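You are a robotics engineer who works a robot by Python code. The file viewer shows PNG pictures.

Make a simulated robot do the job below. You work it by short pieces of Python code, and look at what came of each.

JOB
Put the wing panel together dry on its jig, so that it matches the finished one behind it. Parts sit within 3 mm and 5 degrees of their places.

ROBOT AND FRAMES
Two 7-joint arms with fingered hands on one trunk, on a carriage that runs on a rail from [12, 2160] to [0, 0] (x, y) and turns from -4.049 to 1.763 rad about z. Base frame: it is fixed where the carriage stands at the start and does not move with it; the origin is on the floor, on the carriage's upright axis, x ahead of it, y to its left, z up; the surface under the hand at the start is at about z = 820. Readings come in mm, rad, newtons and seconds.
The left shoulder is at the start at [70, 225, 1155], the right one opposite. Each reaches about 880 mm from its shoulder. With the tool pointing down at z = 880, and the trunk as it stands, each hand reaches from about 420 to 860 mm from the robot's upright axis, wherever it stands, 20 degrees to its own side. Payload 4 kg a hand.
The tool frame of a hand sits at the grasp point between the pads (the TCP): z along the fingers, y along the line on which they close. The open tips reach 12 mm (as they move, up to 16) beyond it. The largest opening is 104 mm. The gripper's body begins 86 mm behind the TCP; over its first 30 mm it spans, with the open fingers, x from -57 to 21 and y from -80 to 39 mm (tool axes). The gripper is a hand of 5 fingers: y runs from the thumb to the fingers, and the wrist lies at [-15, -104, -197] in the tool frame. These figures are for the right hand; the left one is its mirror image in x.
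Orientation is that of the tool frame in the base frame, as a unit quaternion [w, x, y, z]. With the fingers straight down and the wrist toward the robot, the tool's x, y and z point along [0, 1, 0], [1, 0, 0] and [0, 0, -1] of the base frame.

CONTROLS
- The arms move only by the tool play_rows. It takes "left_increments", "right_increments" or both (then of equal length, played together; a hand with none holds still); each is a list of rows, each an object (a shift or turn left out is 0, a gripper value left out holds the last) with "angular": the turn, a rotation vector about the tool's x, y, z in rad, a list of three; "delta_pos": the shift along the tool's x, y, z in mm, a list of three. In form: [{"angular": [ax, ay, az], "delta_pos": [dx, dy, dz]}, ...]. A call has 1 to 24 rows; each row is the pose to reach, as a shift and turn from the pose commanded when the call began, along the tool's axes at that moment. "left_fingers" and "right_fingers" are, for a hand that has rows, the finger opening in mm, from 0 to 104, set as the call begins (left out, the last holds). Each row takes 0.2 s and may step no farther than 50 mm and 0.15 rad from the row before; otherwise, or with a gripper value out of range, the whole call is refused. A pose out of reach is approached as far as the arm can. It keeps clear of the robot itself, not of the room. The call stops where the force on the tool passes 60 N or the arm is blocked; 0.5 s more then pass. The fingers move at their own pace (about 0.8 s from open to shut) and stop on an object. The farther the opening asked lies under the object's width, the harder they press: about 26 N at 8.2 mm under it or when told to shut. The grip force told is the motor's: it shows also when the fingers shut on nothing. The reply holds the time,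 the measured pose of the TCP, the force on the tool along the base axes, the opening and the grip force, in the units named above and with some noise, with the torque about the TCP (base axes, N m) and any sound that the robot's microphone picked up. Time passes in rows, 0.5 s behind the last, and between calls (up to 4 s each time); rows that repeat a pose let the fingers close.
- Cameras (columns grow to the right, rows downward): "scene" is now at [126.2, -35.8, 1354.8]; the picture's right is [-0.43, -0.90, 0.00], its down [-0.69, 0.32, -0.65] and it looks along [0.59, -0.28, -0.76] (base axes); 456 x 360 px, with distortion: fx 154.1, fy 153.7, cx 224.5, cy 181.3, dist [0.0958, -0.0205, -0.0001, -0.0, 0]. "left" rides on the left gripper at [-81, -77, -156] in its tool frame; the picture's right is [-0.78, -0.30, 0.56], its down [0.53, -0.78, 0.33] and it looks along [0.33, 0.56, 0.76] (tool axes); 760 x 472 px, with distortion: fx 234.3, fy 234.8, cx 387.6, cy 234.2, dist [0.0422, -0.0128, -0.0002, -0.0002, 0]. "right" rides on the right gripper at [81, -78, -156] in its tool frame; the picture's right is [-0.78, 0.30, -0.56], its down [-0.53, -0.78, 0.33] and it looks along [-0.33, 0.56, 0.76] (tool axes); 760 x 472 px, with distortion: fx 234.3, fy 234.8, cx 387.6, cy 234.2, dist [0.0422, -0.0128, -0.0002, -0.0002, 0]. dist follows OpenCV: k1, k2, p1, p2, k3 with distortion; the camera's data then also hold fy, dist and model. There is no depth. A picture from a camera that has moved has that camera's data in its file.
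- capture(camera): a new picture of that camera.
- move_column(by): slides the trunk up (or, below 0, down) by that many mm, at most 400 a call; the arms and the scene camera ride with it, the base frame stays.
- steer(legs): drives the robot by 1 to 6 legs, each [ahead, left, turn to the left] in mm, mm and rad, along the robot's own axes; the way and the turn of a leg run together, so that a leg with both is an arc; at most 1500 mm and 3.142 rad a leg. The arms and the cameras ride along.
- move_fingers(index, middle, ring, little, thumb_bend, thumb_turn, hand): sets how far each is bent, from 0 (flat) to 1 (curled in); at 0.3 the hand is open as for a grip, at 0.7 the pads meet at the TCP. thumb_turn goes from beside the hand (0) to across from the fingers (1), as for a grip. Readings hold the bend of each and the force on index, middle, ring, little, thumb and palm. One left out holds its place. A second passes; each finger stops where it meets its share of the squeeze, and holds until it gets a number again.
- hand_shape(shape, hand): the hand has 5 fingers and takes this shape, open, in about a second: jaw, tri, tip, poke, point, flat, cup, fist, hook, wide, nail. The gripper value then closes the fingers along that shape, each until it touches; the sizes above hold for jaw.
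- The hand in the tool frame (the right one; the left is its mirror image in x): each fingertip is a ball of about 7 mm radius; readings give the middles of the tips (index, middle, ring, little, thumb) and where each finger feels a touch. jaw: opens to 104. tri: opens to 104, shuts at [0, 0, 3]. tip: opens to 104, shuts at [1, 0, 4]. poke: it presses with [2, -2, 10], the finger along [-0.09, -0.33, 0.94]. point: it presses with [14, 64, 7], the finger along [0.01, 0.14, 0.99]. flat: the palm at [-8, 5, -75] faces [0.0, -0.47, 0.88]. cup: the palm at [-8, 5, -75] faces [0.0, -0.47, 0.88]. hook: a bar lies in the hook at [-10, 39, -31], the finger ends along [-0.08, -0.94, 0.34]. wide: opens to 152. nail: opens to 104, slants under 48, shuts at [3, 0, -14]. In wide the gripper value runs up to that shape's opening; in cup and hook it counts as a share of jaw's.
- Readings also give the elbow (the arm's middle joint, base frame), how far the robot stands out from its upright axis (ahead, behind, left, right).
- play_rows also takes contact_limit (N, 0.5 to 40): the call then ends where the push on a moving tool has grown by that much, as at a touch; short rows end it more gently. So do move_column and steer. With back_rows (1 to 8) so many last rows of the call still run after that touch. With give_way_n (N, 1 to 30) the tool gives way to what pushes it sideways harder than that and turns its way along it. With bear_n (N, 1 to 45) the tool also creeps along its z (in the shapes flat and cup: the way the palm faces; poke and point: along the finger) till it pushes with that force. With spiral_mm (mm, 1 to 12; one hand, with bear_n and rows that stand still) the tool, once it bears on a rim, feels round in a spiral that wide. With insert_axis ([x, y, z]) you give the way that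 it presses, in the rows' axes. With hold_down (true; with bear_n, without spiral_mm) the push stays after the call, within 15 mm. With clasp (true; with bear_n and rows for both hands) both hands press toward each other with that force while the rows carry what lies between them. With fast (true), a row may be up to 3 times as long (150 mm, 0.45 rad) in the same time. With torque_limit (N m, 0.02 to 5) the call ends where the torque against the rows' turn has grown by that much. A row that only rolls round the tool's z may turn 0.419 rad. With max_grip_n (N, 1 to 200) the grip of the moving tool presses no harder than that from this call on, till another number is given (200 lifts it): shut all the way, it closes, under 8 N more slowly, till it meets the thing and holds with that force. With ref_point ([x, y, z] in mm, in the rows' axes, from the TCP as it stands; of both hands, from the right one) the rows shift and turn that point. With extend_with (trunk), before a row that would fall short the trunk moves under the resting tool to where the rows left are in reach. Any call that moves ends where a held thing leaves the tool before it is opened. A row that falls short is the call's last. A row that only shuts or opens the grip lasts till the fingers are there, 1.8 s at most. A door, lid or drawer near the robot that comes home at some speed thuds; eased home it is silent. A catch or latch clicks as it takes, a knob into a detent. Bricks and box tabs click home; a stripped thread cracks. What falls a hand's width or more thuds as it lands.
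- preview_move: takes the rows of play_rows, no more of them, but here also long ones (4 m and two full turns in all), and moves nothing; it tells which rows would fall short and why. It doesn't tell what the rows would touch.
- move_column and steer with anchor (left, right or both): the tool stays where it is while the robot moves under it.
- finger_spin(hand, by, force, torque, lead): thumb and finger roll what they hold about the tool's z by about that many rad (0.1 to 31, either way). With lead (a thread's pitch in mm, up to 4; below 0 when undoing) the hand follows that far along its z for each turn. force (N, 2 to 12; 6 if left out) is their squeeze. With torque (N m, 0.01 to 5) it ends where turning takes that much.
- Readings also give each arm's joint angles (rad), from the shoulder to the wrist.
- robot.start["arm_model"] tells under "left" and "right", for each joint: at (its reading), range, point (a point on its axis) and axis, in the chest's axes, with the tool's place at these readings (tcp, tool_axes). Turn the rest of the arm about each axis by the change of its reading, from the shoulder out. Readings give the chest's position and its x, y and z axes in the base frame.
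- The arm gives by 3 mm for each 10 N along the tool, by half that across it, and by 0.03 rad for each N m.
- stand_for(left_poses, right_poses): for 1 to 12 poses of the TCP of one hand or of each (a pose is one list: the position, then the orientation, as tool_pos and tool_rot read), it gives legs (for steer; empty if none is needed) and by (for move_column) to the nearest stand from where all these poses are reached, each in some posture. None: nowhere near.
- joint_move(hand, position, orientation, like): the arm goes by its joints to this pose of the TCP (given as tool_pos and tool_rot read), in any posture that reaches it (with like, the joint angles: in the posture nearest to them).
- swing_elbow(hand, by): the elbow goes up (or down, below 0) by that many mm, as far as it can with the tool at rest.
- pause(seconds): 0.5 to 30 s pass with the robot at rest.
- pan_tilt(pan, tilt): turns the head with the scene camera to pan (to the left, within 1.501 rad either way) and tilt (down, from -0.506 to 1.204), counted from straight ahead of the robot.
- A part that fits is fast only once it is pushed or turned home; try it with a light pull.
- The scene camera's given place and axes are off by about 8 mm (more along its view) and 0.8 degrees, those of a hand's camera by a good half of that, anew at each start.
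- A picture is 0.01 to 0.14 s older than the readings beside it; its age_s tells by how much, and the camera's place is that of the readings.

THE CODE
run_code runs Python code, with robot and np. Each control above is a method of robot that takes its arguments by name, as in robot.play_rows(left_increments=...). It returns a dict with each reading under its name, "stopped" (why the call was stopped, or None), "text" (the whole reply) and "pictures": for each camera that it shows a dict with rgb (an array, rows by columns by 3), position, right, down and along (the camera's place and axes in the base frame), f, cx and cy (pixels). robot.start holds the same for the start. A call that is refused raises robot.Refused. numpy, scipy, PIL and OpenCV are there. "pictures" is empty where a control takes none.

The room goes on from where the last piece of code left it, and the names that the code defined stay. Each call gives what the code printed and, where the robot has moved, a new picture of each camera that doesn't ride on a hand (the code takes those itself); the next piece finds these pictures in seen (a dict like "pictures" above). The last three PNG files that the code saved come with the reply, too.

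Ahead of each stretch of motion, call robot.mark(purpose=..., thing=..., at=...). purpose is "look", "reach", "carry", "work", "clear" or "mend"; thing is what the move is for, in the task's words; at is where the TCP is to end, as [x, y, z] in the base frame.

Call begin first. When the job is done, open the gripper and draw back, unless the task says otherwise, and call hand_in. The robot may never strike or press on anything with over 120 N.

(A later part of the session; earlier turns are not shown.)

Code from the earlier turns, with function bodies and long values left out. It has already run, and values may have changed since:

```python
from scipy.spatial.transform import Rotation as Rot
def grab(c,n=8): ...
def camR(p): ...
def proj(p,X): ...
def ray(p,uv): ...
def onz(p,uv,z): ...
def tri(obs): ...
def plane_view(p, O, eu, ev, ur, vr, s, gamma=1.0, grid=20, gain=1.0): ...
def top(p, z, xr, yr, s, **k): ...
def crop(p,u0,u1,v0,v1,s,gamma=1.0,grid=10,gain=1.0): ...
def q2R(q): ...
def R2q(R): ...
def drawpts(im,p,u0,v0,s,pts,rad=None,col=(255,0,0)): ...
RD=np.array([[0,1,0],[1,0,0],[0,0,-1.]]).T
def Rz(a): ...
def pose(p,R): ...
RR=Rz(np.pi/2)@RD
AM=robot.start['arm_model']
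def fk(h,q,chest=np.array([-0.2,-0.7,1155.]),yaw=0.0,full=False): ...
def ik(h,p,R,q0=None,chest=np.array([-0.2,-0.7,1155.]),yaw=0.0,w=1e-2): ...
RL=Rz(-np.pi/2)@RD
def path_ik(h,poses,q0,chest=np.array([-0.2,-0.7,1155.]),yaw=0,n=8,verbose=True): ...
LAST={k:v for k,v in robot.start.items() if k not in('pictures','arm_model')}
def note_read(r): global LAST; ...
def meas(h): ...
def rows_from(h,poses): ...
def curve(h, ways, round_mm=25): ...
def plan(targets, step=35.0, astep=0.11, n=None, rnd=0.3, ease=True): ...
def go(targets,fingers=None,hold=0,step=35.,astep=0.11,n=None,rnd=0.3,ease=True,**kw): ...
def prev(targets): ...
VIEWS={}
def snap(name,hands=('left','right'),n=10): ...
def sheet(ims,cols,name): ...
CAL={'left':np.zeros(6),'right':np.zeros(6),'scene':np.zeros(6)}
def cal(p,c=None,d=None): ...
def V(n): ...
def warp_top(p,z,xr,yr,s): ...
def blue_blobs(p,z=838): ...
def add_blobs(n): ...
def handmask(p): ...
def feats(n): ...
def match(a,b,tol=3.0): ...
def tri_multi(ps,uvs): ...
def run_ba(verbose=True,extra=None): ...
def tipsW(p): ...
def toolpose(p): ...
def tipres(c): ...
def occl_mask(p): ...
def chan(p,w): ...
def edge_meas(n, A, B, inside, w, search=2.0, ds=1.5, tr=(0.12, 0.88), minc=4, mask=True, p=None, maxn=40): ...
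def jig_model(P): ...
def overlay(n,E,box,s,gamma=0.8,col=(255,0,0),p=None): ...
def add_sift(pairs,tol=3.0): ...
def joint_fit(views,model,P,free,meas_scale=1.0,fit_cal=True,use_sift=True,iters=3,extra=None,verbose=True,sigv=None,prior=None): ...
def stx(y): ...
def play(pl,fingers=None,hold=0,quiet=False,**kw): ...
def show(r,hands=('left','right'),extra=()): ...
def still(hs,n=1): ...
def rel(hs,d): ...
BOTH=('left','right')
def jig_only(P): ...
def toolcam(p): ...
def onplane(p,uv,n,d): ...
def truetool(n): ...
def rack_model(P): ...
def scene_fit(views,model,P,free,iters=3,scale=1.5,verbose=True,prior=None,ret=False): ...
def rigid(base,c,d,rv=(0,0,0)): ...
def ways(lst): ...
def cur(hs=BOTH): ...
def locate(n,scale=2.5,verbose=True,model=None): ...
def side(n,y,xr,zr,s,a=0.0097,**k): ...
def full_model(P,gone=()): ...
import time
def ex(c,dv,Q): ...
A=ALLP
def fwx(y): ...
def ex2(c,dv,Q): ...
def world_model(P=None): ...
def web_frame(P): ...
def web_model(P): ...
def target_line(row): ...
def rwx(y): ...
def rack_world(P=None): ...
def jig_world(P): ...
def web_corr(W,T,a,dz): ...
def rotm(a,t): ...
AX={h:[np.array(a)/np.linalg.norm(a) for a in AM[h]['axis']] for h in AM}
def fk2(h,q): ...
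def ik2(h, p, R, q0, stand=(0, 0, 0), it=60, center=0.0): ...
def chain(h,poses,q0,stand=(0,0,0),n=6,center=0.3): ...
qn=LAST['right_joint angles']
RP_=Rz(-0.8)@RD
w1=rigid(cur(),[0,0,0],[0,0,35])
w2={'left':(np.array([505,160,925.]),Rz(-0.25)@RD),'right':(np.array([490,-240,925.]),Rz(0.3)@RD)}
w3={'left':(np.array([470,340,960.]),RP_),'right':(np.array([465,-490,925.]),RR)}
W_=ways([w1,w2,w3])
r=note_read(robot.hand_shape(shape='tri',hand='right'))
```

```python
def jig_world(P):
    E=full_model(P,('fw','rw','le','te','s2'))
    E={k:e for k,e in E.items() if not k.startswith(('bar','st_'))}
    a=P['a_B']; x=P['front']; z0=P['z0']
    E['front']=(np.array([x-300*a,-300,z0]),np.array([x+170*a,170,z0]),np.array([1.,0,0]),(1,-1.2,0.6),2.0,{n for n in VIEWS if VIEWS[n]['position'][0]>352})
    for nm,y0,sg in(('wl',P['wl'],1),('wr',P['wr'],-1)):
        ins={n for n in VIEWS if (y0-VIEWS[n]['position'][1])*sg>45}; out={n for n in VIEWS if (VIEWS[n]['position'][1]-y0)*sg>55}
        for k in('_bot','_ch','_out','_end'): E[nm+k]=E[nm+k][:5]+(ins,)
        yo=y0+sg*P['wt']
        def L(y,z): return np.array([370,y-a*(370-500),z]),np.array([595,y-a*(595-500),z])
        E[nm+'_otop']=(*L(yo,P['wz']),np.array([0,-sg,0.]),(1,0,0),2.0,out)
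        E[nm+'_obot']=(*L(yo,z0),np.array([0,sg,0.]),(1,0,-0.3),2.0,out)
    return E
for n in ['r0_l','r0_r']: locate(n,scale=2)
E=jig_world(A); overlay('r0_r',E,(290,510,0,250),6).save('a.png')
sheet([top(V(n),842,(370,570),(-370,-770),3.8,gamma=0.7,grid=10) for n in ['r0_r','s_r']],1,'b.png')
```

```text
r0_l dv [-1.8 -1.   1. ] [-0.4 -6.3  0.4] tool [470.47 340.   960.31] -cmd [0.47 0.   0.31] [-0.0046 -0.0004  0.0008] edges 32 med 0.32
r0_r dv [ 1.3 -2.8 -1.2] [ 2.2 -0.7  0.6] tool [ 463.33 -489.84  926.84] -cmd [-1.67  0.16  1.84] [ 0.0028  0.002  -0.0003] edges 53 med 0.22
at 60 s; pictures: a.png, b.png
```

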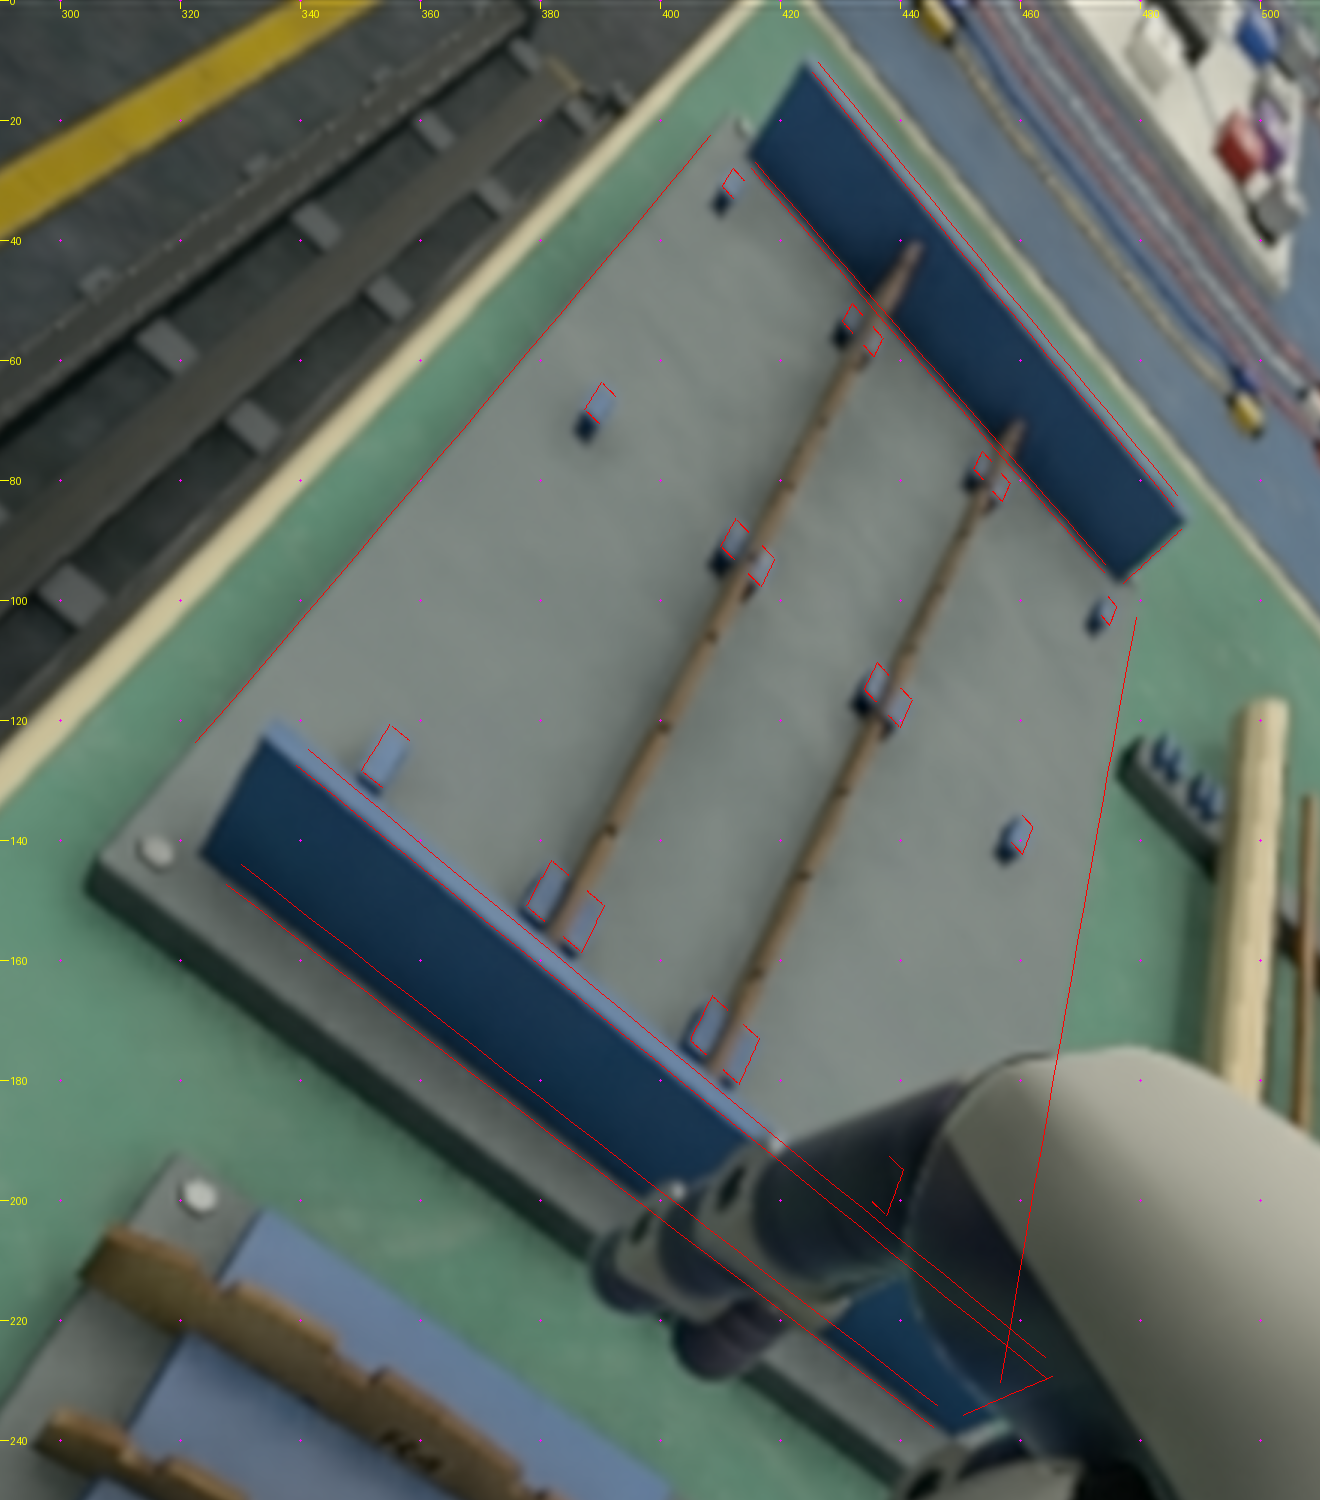

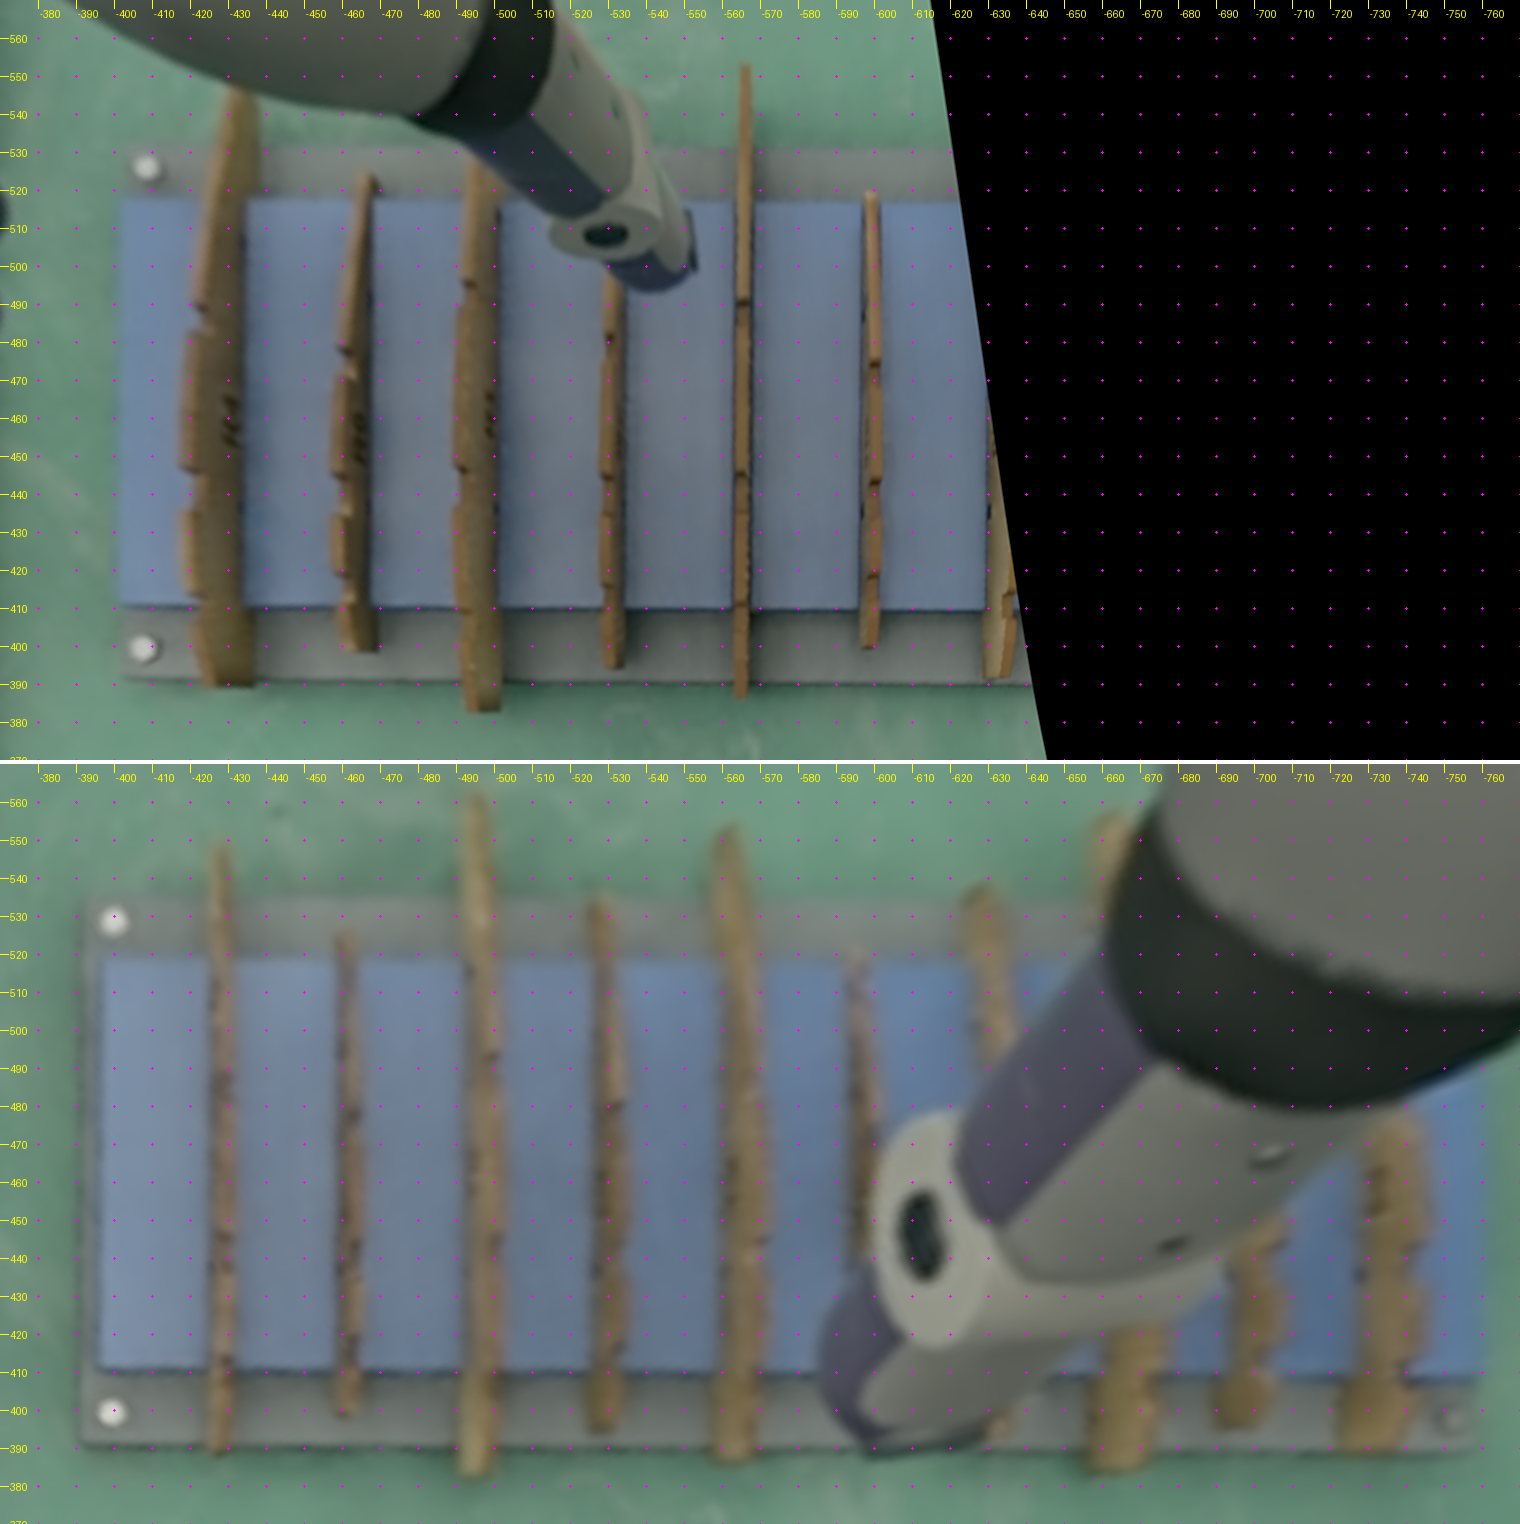

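```python
A.update(hz=835.,hx0=411.,hx1=520.,a_H=0.0066,hy=-396.5,pz=827.,px0=391.5,px1=537.,py=-391.)
def holder_edges(P):
    E={}; a=P['a_H']
    for i in range(11):
        y0=-429.5-34*(i-1)-6; y1=-429.5-34*i+6
        if i==0: y0=-400
        def seg(x,z): return np.array([x+a*(y0+560),y0,z]),np.array([x+a*(y1+560),y1,z])
        E[f'hf{i}']=(*seg(P['hx0'],P['hz']),np.array([1.,0,0]),(-.3,0,1),1.5)
        E[f'hb{i}']=(*seg(P['hx1'],P['hz']),np.array([-1.,0,0]),(-1,0,1),1.5)
        E[f'pb{i}']=(*seg(P['px1'],P['pz']),np.array([-1.,0,0]),(1,-1.2,0.6),1.5)
        E[f'pf{i}']=(*seg(P['px0'],P['pz']),np.array([1.,0,0]),(1,-1.2,0.6),1.5,{n for n in VIEWS if VIEWS[n]['position'][0]>375})
    E['hl']=(np.array([415,P['hy']+50*a,P['hz']]),np.array([515,P['hy']-50*a,P['hz']]),np.array([0,-1.,0]),(-.7,0,1),2.0)
    return E
def both_world(P):
    E=jig_world(P); vs={n for n in VIEWS if VIEWS[n]['position'][1]<-280}
    for k,e in holder_edges(P).items(): E[k]=e[:5]+((vs&e[5]) if len(e)>5 else vs,)
    return E
hk=['hz','hx0','hx1','a_H','hy','pz','px0','px1']
scene_fit(['r0_r','s_r'],holder_edges,A,hk,scale=2.5,iters=3)
JV=['s_l','s_r','h1_l','h1_r','h2_l','h2_r','w4_l','w4_r','v3_l','v3_r','r0_l','r0_r']
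for n in ['r0_l','r0_r']: VIEWS[n]['dv']=np.zeros(6)
fr=[k for k in A if k[:3] in('Fa_','Fb_','Ra_','Rb_','TE_','LE_')]+['front','back','a_L','a_F','a_R','a_T','a_B','wl','wr','wz','wx1','wt','zb','z0']+hk
def ex2(c,dv,Q):
    return np.concatenate([(toolpose(cal(VIEWS[n],np.zeros(6),dv[n]))[0]-VIEWS[n]['tool'][0])/0.8 for n in JV]+[[(Q['z0']-834.8)/0.3]])
CAL0={k:v.copy() for k,v in CAL.items()}; A0=dict(A)
t0=time.time(); M=joint_fit(JV,both_world,A,fr,meas_scale=2,iters=3,fit_cal=True,use_sift=True,extra=ex2); print(time.time()-t0)
```

```text
{'hz': (836.33, 0.29), 'hx0': (410.63, 0.05), 'hx1': (520.42, 0.16), 'a_H': (0.0073, 0.0003), 'hy': (-396.99, 0.17), 'pz': (828.91, 0.65), 'px0': (390.75, 0.03), 'px1': (539.34, 0.36)}
CAL [ 0.3256 -0.6989 -7.6314  0.0139 -0.0037  0.0043] [ 0.4007  5.0237  5.6181  0.0017 -0.0045 -0.0011] 
 sd [0.408  0.3433 0.6497 0.001  0.0009 0.001  0.3825 0.3717 0.5851 0.0009 0.0009 0.0011]
tips [ 0.8  0.1 -0.5  1.   0.3  0.3  1.  -0.  -0.   0.1 -0.4  0.  -0.1  0.7]
s_l dv [ 0.12 -0.13  1.22] [-0.3  2.1  0.4] n 624 med px 0.12
s_r dv [ 1.24 -0.15 -0.07] [-0.6 -1.1  0.7] n 544 med px 0.08
h1_l dv [ 0.4  -0.83  0.22] [ 0.5  0.4 -0.4] n 624 med px 0.08
h1_r dv [-0.62  0.02  0.4 ] [-0.   0.6 -1.2] n 675 med px 0.09
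h2_l dv [-0.33  1.01 -0.94] [ 1.4 -0.3  0.8] n 528 med px 0.07
h2_r dv [-0.2   0.03  0.03] [0.2 0.8 0.6] n 632 med px 0.08
w4_l dv [0.31 0.37 0.25] [-2.2 -0.2 -0.6] n 470 med px 0.13
w4_r dv [ 0.58  0.34 -0.75] [ 0.3  0.5 -1.3] n 523 med px 0.12
v3_l dv [ 0.06 -0.07 -1.09] [0.4 0.1 0.5] n 551 med px 0.12
v3_r dv [ 0.28  0.7  -0.2 ] [-0.2 -0.9 -0.3] n 640 med px 0.09
r0_l dv [-0.27 -0.86 -0.18] [-0.6 -2.1 -0.4] n 568 med px 0.2
r0_r dv [ 1.7  -1.53 -0.34] [ 0.4 -1.3  1.1] n 987 med px 0.13
{'Fa_rx': (434.43, 0.5), 'Fa_ry': (128.06, 0.4), 'Fb_rx': (445.77, 0.5), 'Fb_ry': (128.09, 0.4), 'Fa_mx': (433.38, 0.43), 'Fa_my': (-71.75, 0.38), 'Fb_mx': (444.78, 0.43), 'Fb_my': (-71.8, 0.38), 'Fb_tx': (443.65, 0.49), 'Fb_ty': (-271.58, 0.4), 'Ra_rx': (512.13, 0.49), 'Ra_ry': (128.03, 0.38), 'Rb_rx': (523.63, 0.49), 'Rb_ry': (127.28, 0.37), 'Ra_mx': (499.57, 0.43), 'Ra_my': (-71.65, 0.35), 'Rb_mx': (511.0, 0.43), 'Rb_my': (-72.36, 0.34), 'Ra_tx': (487.13, 0.49), 'Ra_ty': (-271.35, 0.38), 'Rb_tx': (498.44, 0.49), 'Rb_ty': (-271.87, 0.38), 'TE_rx': (594.42, 0.5), 'TE_ry': (124.49, 0.37), 'TE_mx': (574.83, 0.43), 'TE_my': (-74.96, 0.32), 'Fa_tx': (432.42, 0.49), 'Fa_ty': (-271.35, 0.41), 'TE_tx': (555.25, 0.5), 'TE_ty': (-274.65, 0.38), 'LE_tx': (382.88, 0.5), 'LE_ty': (-271.89, 0.44), 'LE_mx': (376.06, 0.44), 'LE_my': (-72.17, 0.43), 'LE_rx': (369.1, 0.51), 'LE_ry': (127.74, 0.46), 'front': (349.97, 0.46), 'back': (618.26, 0.45), 'a_L': (-0.0369, 0.0052), 'a_F': (0.0054, 0.0027), 'a_R': (0.0614, 0.0035), 'a_T': (0.0969, 0.0068), 'a_B': (0.0052, 0.0012), 'wl': (178.13, 0.39), 'wr': (-322.12, 0.39), 'wz': (872.62, 0.46), 'wx1': (604.45, 0.46), 'wt': (7.66, 0.07), 'zb': (842.6, 0.46), 'z0': (834.39, 0.46), 'hz': (836.44, 0.57), 'hx0': (411.9, 0.72), 'hx1': (521.32, 0.72), 'a_H': (0.0054,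 0.0012), 'hy': (-397.26, 0.44), 'pz': (828.59, 0.89), 'px0': (392.15, 0.73), 'px1': (540.43, 0.82)}
94.03168535232544
at 60 s; pictures: none, as the robot has not moved
```

```python
def sidev(n,y,xr,zr,s,a=0.0054,x0=465,**k): return plane_view(V(n),[0,y+a*x0,0],[1,-a,0],[0,0,1],xr,(max(zr),min(zr)),s,**k)
YS=[-429.5-34*i for i in range(10)]
sheet([sidev('r0_r',YS[i]-1.5,(375,575),(822,866),7.5,gamma=0.55,grid=10) for i in range(4)],1,'a.png')
locate('w3_r',verbose=False)
sheet([sidev('w4_r',YS[0]+1.5,(375,575),(822,866),7.5,gamma=0.55,grid=10),sidev('h1_r',YS[0]+1.5,(375,575),(822,866),7.5,gamma=0.55,grid=10),sidev('h1_r',YS[2]+1.5,(375,575),(822,866),7.5,gamma=0.55,grid=10),sidev('s_r',YS[9]+1.5,(375,575),(822,866),7.5,gamma=0.55,grid=10)],1,'b.png')
crop(V('r0_r'),520,680,130,280,9,gamma=0.55).save('c.png')
```

```text
at 60 s; pictures: a.png, b.png, c.png
```

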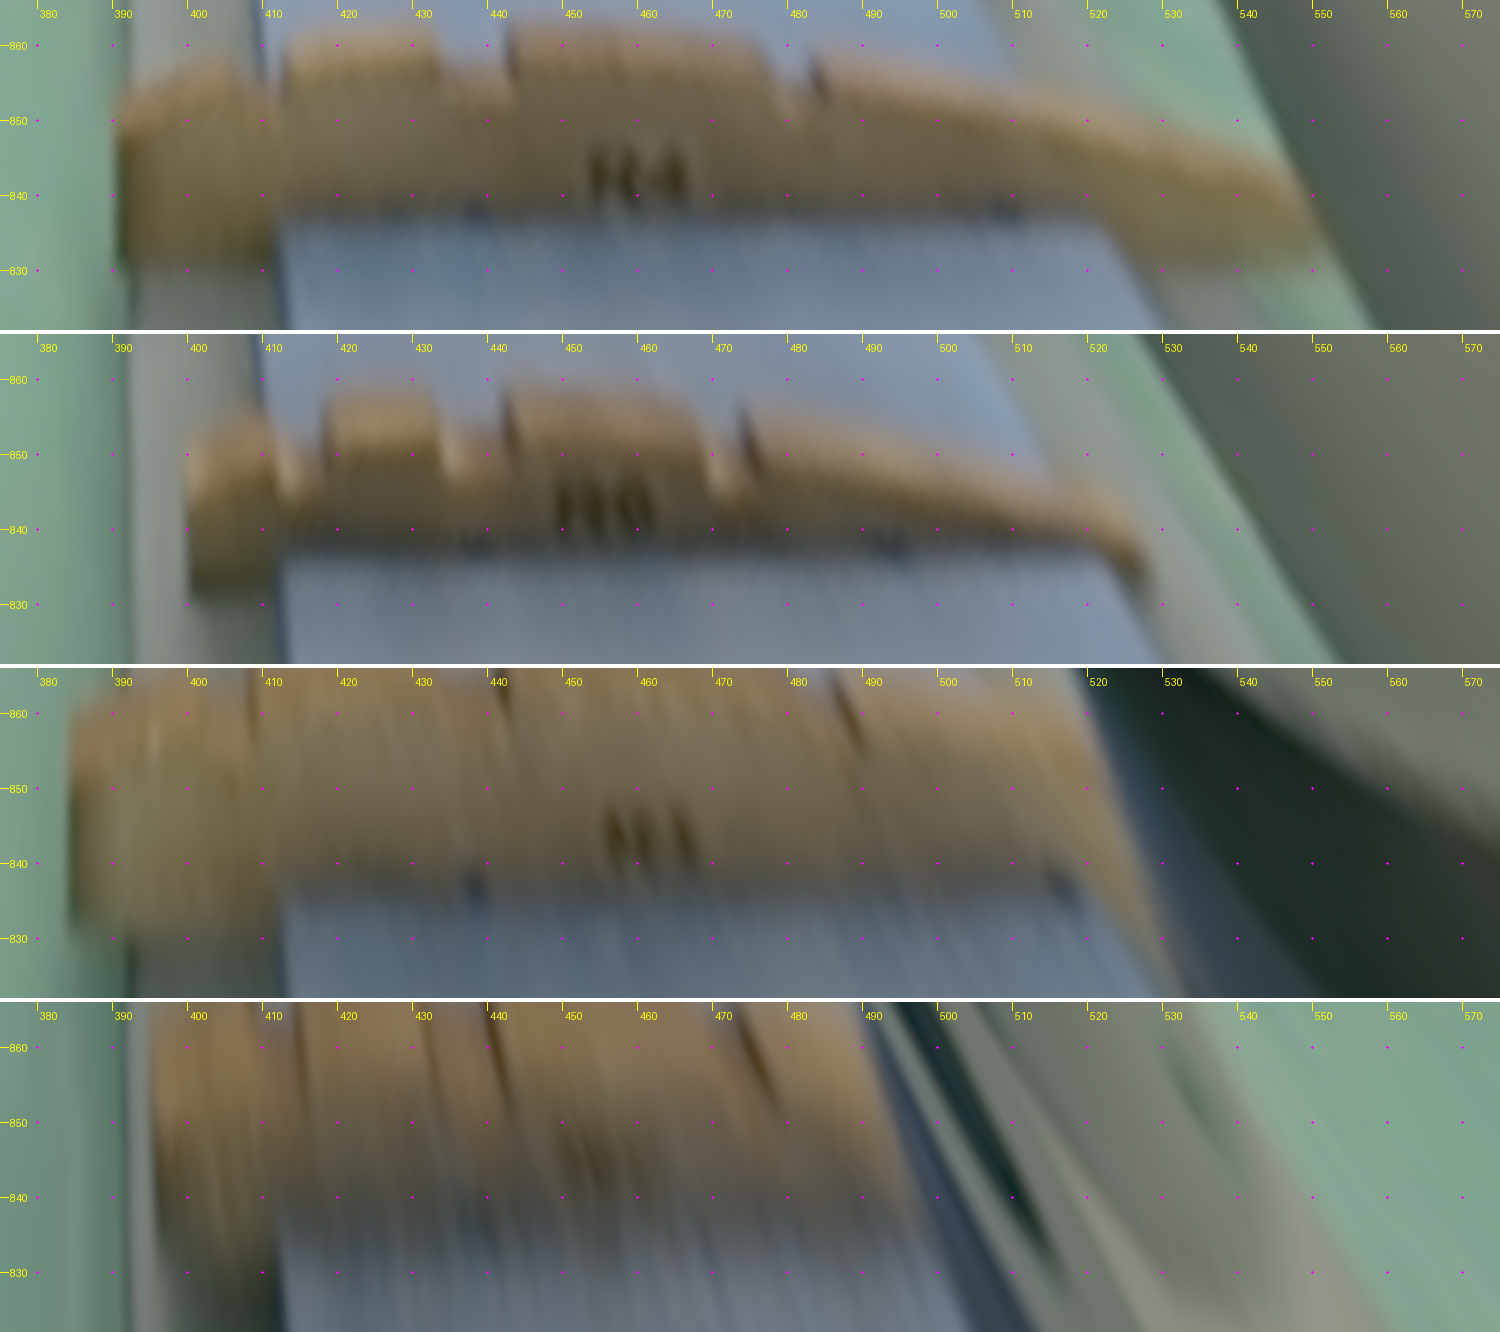

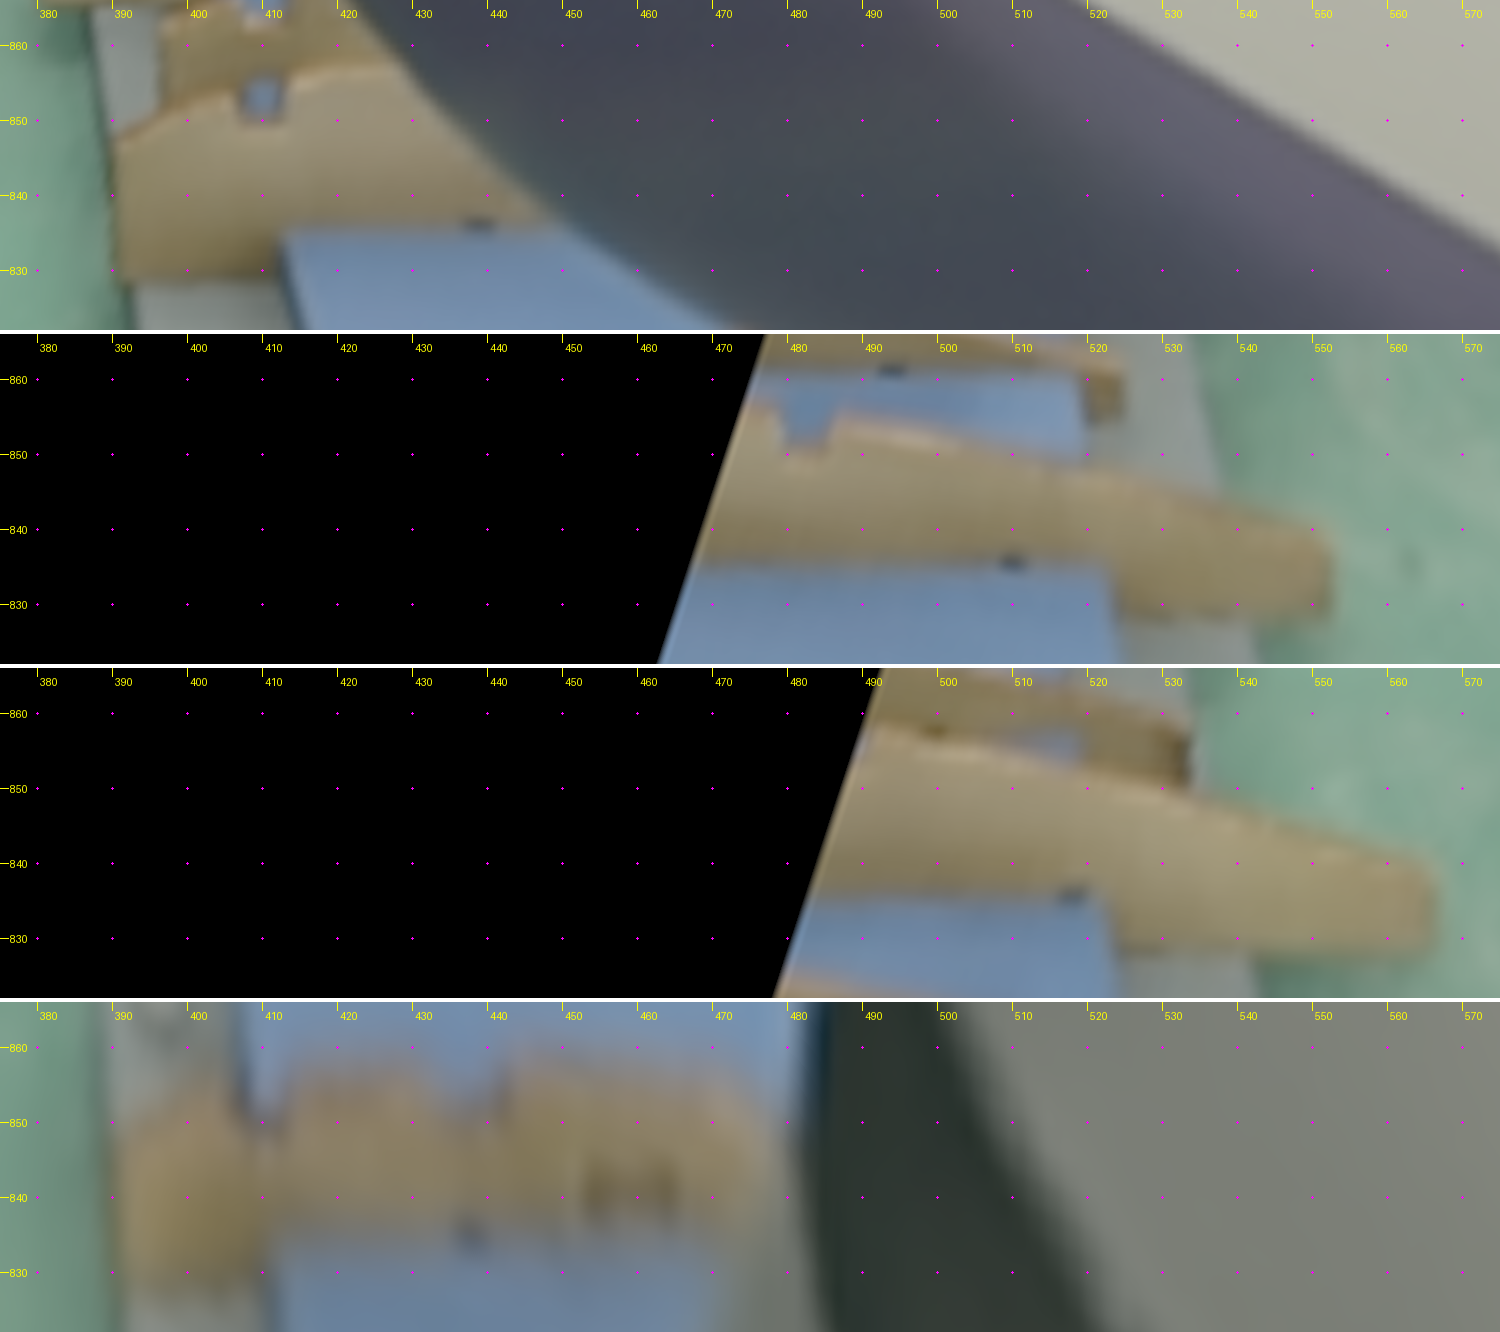

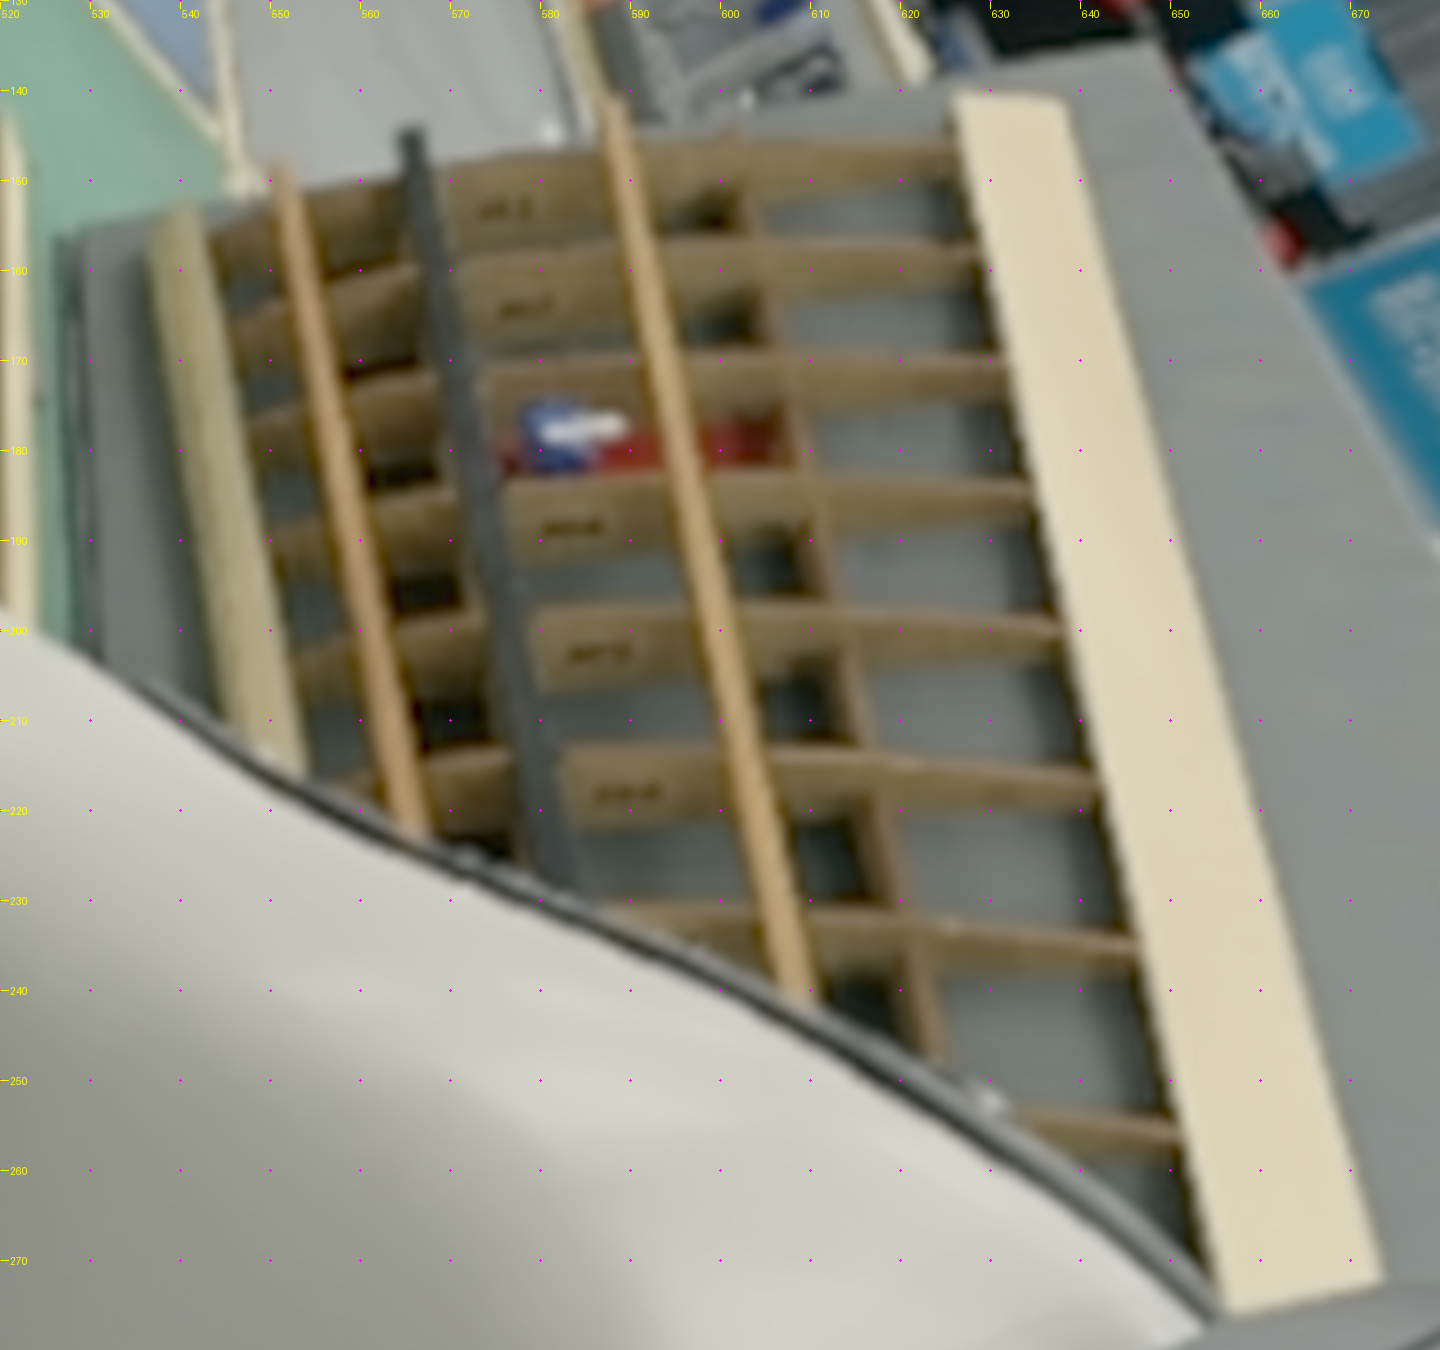

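```python
ORDER=[4,9,1,7,3,10,6,2,8,5]   # rib number in holder slots 1..10
SK=[0,0.05,0.10,0.15,0.21,0.27,0.335,0.43,0.54,0.60,0.70,0.80,0.90,1.0]
RG=dict(c1=182.,dc=6.7,fn=0.30,fr=0.435,t=3.,sw=3.8,n1=-0.178,n2=0.27,nw=6.2,nsw=8.8)
for s,hh in zip(SK,[19,24,26,27.5,28.5,29,29,28.7,27.5,26,23,19.5,15,10.5]): RG[f'h{s}']=hh/162
def rib_frame(P):
    eu=np.array([1,P['a_yaw'],P['a_pit']]); eu/=np.linalg.norm(eu)
    ew=np.array([0,P['a_rol'],1.]); ew-=eu*(ew@eu); ew/=np.linalg.norm(ew); en=np.cross(ew,eu)
    return np.array([P['x'],P['y'],P['z']]),eu,en,ew
def chord(k,G=None): G=G or RG; return G['c1']-G['dc']*(k-1)
def rib_h(k,u,G=None):
    G=G or RG; c=chord(k,G); return c*np.interp(u/c+G['fn'],SK,[G[f'h{s}'] for s in SK])
WRIB=(1,0,-1)
def rib_edges(k,P,side,G=None,pre='',holder=False,vs=None,srch=1.5):
    # side: +1 if the camera is on the rib's +y side
    G=G or RG; O,eu,en,ew=rib_frame(P); c=chord(k,G); E={}; near=O+en*side*G['t']/2; far=O-en*side*G['t']/2
    def X(b,u,w): return b+eu*u+ew*w
    un=-G['fn']*c; ut=un+c; ur=G['fr']*c
    if holder: bots=[(un+1,-28),(86,ut-1)] if ut>92 else [(un+1,-28)]
    else: bots=[(un+1,-4),(4,ur/2),(ur/2,ur-4),(ur+4,ut-1)]
    for i,(a,b) in enumerate(bots): E[f'{pre}bot{i}']=(X(near,a,0),X(near,b,0),ew,WRIB,srch,vs)
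    E[pre+'nose']=(X(near,un,0.5),X(near,un,rib_h(k,un,G)-0.5),eu,WRIB,srch,vs)
    E[pre+'tail']=(X(near,ut,0.5),X(near,ut,rib_h(k,ut,G)-0.5),-eu,WRIB,srch,vs)
    if not holder:
        for j,u in enumerate((0,ur)):
            for sg in(1,-1): E[f'{pre}sl{j}{sg}']=(X(near,u+sg*G['sw']/2,1.2),X(near,u+sg*G['sw']/2,8),eu*sg,(1,0,-.6),1.2,vs)
    for i,(s0,s1) in enumerate(zip(SK[:-1],SK[1:])):
        if s0 in(0.10,0.27,0.54): continue
        u0=un+s0*c;u1=un+s1*c
        E[f'{pre}top{i}']=(X(far,u0,rib_h(k,u0,G)),X(far,u1,rib_h(k,u1,G)),-ew*0.7+en*side*0.7,WRIB,srch,vs)
    return E
HP={}
for i,k in enumerate(ORDER): HP.update({f'x{k}':438.8-0.0054*34*i,f'y{k}':-429.3-34*i,f'a_rol{k}':0.})
HP.update(z=828.6,a_yaw=-0.0054); HP.update(RG)
def hpose(k,P=None):
    P=P or HP; return dict(x=P[f'x{k}'],y=P[f'y{k}'],z=P['z'],a_yaw=P['a_yaw'],a_pit=0.,a_rol=P[f'a_rol{k}'])
HV={'r0_r':[4,9,1,7,3,10,6],'s_r':[4,9,1,7,3],'w4_r':[4],'h1_r':[4,1]}
def holder_model(P):
    E={}
    for n,ks in HV.items():
        for k in ks:
            side=1 if VIEWS[n]['position'][1]>P[f'y{k}'] else -1
            Ek=rib_edges(k,hpose(k,P),side,P,f'{n}{k}_',True,{n})
            if n=='h1_r' and k==1: Ek={a:b for a,b in Ek.items() if 'top' not in a or int(a.split('top')[1])>10}
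            if n=='w4_r': Ek={a:b for a,b in Ek.items() if 'top' not in a}
            E.update(Ek)
    return E
frH=['z','a_yaw','c1','dc','t']+[f'{a}{k}' for k in [4,9,1,7,3,10,6] for a in('x','y','a_rol')]+[f'h{s}' for s in SK]
pri={f'a_rol{k}':(0,0.03) for k in ORDER}; pri.update({f'h{s}':(RG[f'h{s}'],0.005) for s in SK}); pri['t']=(3,0.3)
scene_fit(list(HV),holder_model,HP,frH,iters=3,scale=1.5,prior=pri)
print([round(HP[f'h{s}']*162,1) for s in SK])
E={a:b for a,b in holder_model(HP).items() if a.startswith('r0_r')}
overlay('r0_r',E,(190,430,190,460),5.5,gamma=0.7).save('a.png')
```

```text
Traceback (most recent call last):
  File "code48", line 50, in <module>
    scene_fit(list(HV),holder_model,HP,frH,iters=3,scale=1.5,prior=pri)
    ~~~~~~~~~^^^^^^^^^^^^^^^^^^^^^^^^^^^^^^^^^^^^^^^^^^^^^^^^^^^^^^^^^^
  File "code25", line 53, in scene_fit
    s=least_squares(f,[P[k] for k in free],loss='cauchy',f_scale=0.7,x_scale='jac',max_nfev=15); P.update(zip(free,s.x))
  File "code25", line 48, in f
    A,B=E[m['k']][:2]; res.append(((proj(pv[m['n']],A+(B-A)*m['t'][:,None])-m['uv'])*m['N']).sum(1))
        ~^^^^^^^^
KeyError: 's_r7_bot1'
at 60 s; pictures: none, as the robot has not moved
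```

```python
def rib_edges(k,P,side,G=None,pre='',holder=False,vs=None,srch=1.5):
    G=G or RG; O,eu,en,ew=rib_frame(P); c=chord(k,G); E={}; near=O+en*side*G['t']/2; far=O-en*side*G['t']/2
    def X(b,u,w): return b+eu*u+ew*w
    un=-G['fn']*c; ut=un+c; ur=G['fr']*c
    if holder: bots=[(un+1,-29),(88,ut-1)] if k<=6 else [(un+1,-29)]
    else: bots=[(un+1,-4),(4,ur/2),(ur/2,ur-4),(ur+4,ut-1)]
    for i,(a,b) in enumerate(bots): E[f'{pre}bot{i}']=(X(near,a,0),X(near,b,0),ew,WRIB,srch,vs)
    E[pre+'nose']=(X(near,un,0.5),X(near,un,rib_h(k,un,G)-0.5),eu,WRIB,srch,vs)
    E[pre+'tail']=(X(near,ut,0.5),X(near,ut,rib_h(k,ut,G)-0.5),-eu,WRIB,srch,vs)
    if not holder:
        for j,u in enumerate((0,ur)):
            for sg in(1,-1): E[f'{pre}sl{j}{sg}']=(X(near,u+sg*G['sw']/2,1.2),X(near,u+sg*G['sw']/2,8),eu*sg,(1,0,-.6),1.2,vs)
    for i,(s0,s1) in enumerate(zip(SK[:-1],SK[1:])):
        if s0 in(0.10,0.27,0.54): continue
        u0=un+s0*c;u1=un+s1*c
        E[f'{pre}top{i}']=(X(far,u0,rib_h(k,u0,G)),X(far,u1,rib_h(k,u1,G)),-ew*0.7+en*side*0.7,WRIB,srch,vs)
    return E
HV['r0_r']=[4,9,1,7,6]
frH=['z','a_yaw','c1','dc','t']+[f'{a}{k}' for k in [4,9,1,7,3,6] for a in('x','y','a_rol')]+[f'h{s}' for s in SK]
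scene_fit(list(HV),holder_model,HP,frH,iters=3,scale=1.5,prior=pri)
print([round(HP[f'h{s}']*162,1) for s in SK])
E={a:b for a,b in holder_model(HP).items() if a.startswith('r0_r')}
overlay('r0_r',E,(190,430,190,460),5.5,gamma=0.7).save('a.png')
```

```text
{'z': (828.8, 0.15), 'a_yaw': (-0.0046, 0.0007), 'c1': (182.43, 0.23), 'dc': (6.46, 0.08), 't': (3.03, 0.12), 'x4': (438.85, 0.15), 'y4': (-428.62, 0.16), 'a_rol4': (-0.0077, 0.0067), 'x9': (439.04, 0.26), 'y9': (-462.85, 0.25), 'a_rol9': (-0.0029, 0.0124), 'x1': (438.79, 0.11), 'y1': (-496.6, 0.1), 'a_rol1': (-0.0081, 0.0038), 'x7': (438.47, 0.31), 'y7': (-530.83, 0.1), 'a_rol7': (-0.0047, 0.0056), 'x3': (437.9, 0.26), 'y3': (-564.67, 0.18), 'a_rol3': (0.0015, 0.0081), 'x6': (438.16, 0.14), 'y6': (-632.98, 0.08), 'a_rol6': (0.0074, 0.0049), 'h0': (0.11, 0.0), 'h0.05': (0.14, 0.0), 'h0.1': (0.15, 0.0), 'h0.15': (0.17, 0.0), 'h0.21': (0.17, 0.0), 'h0.27': (0.18, 0.0), 'h0.335': (0.18, 0.0), 'h0.43': (0.18, 0.0), 'h0.54': (0.16, 0.0), 'h0.6': (0.15, 0.0), 'h0.7': (0.13, 0.0), 'h0.8': (0.11, 0.0), 'h0.9': (0.08, 0.0), 'h1.0': (0.06, 0.0)}
[np.float64(18.1), np.float64(22.3), np.float64(24.7), np.float64(26.8), np.float64(28.3), np.float64(28.7), np.float64(28.8), np.float64(28.4), np.float64(26.3), np.float64(25.1), np.float64(21.8), np.float64(18.3), np.float64(13.7), np.float64(9.0)]
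at 60 s; pictures: a.png
```

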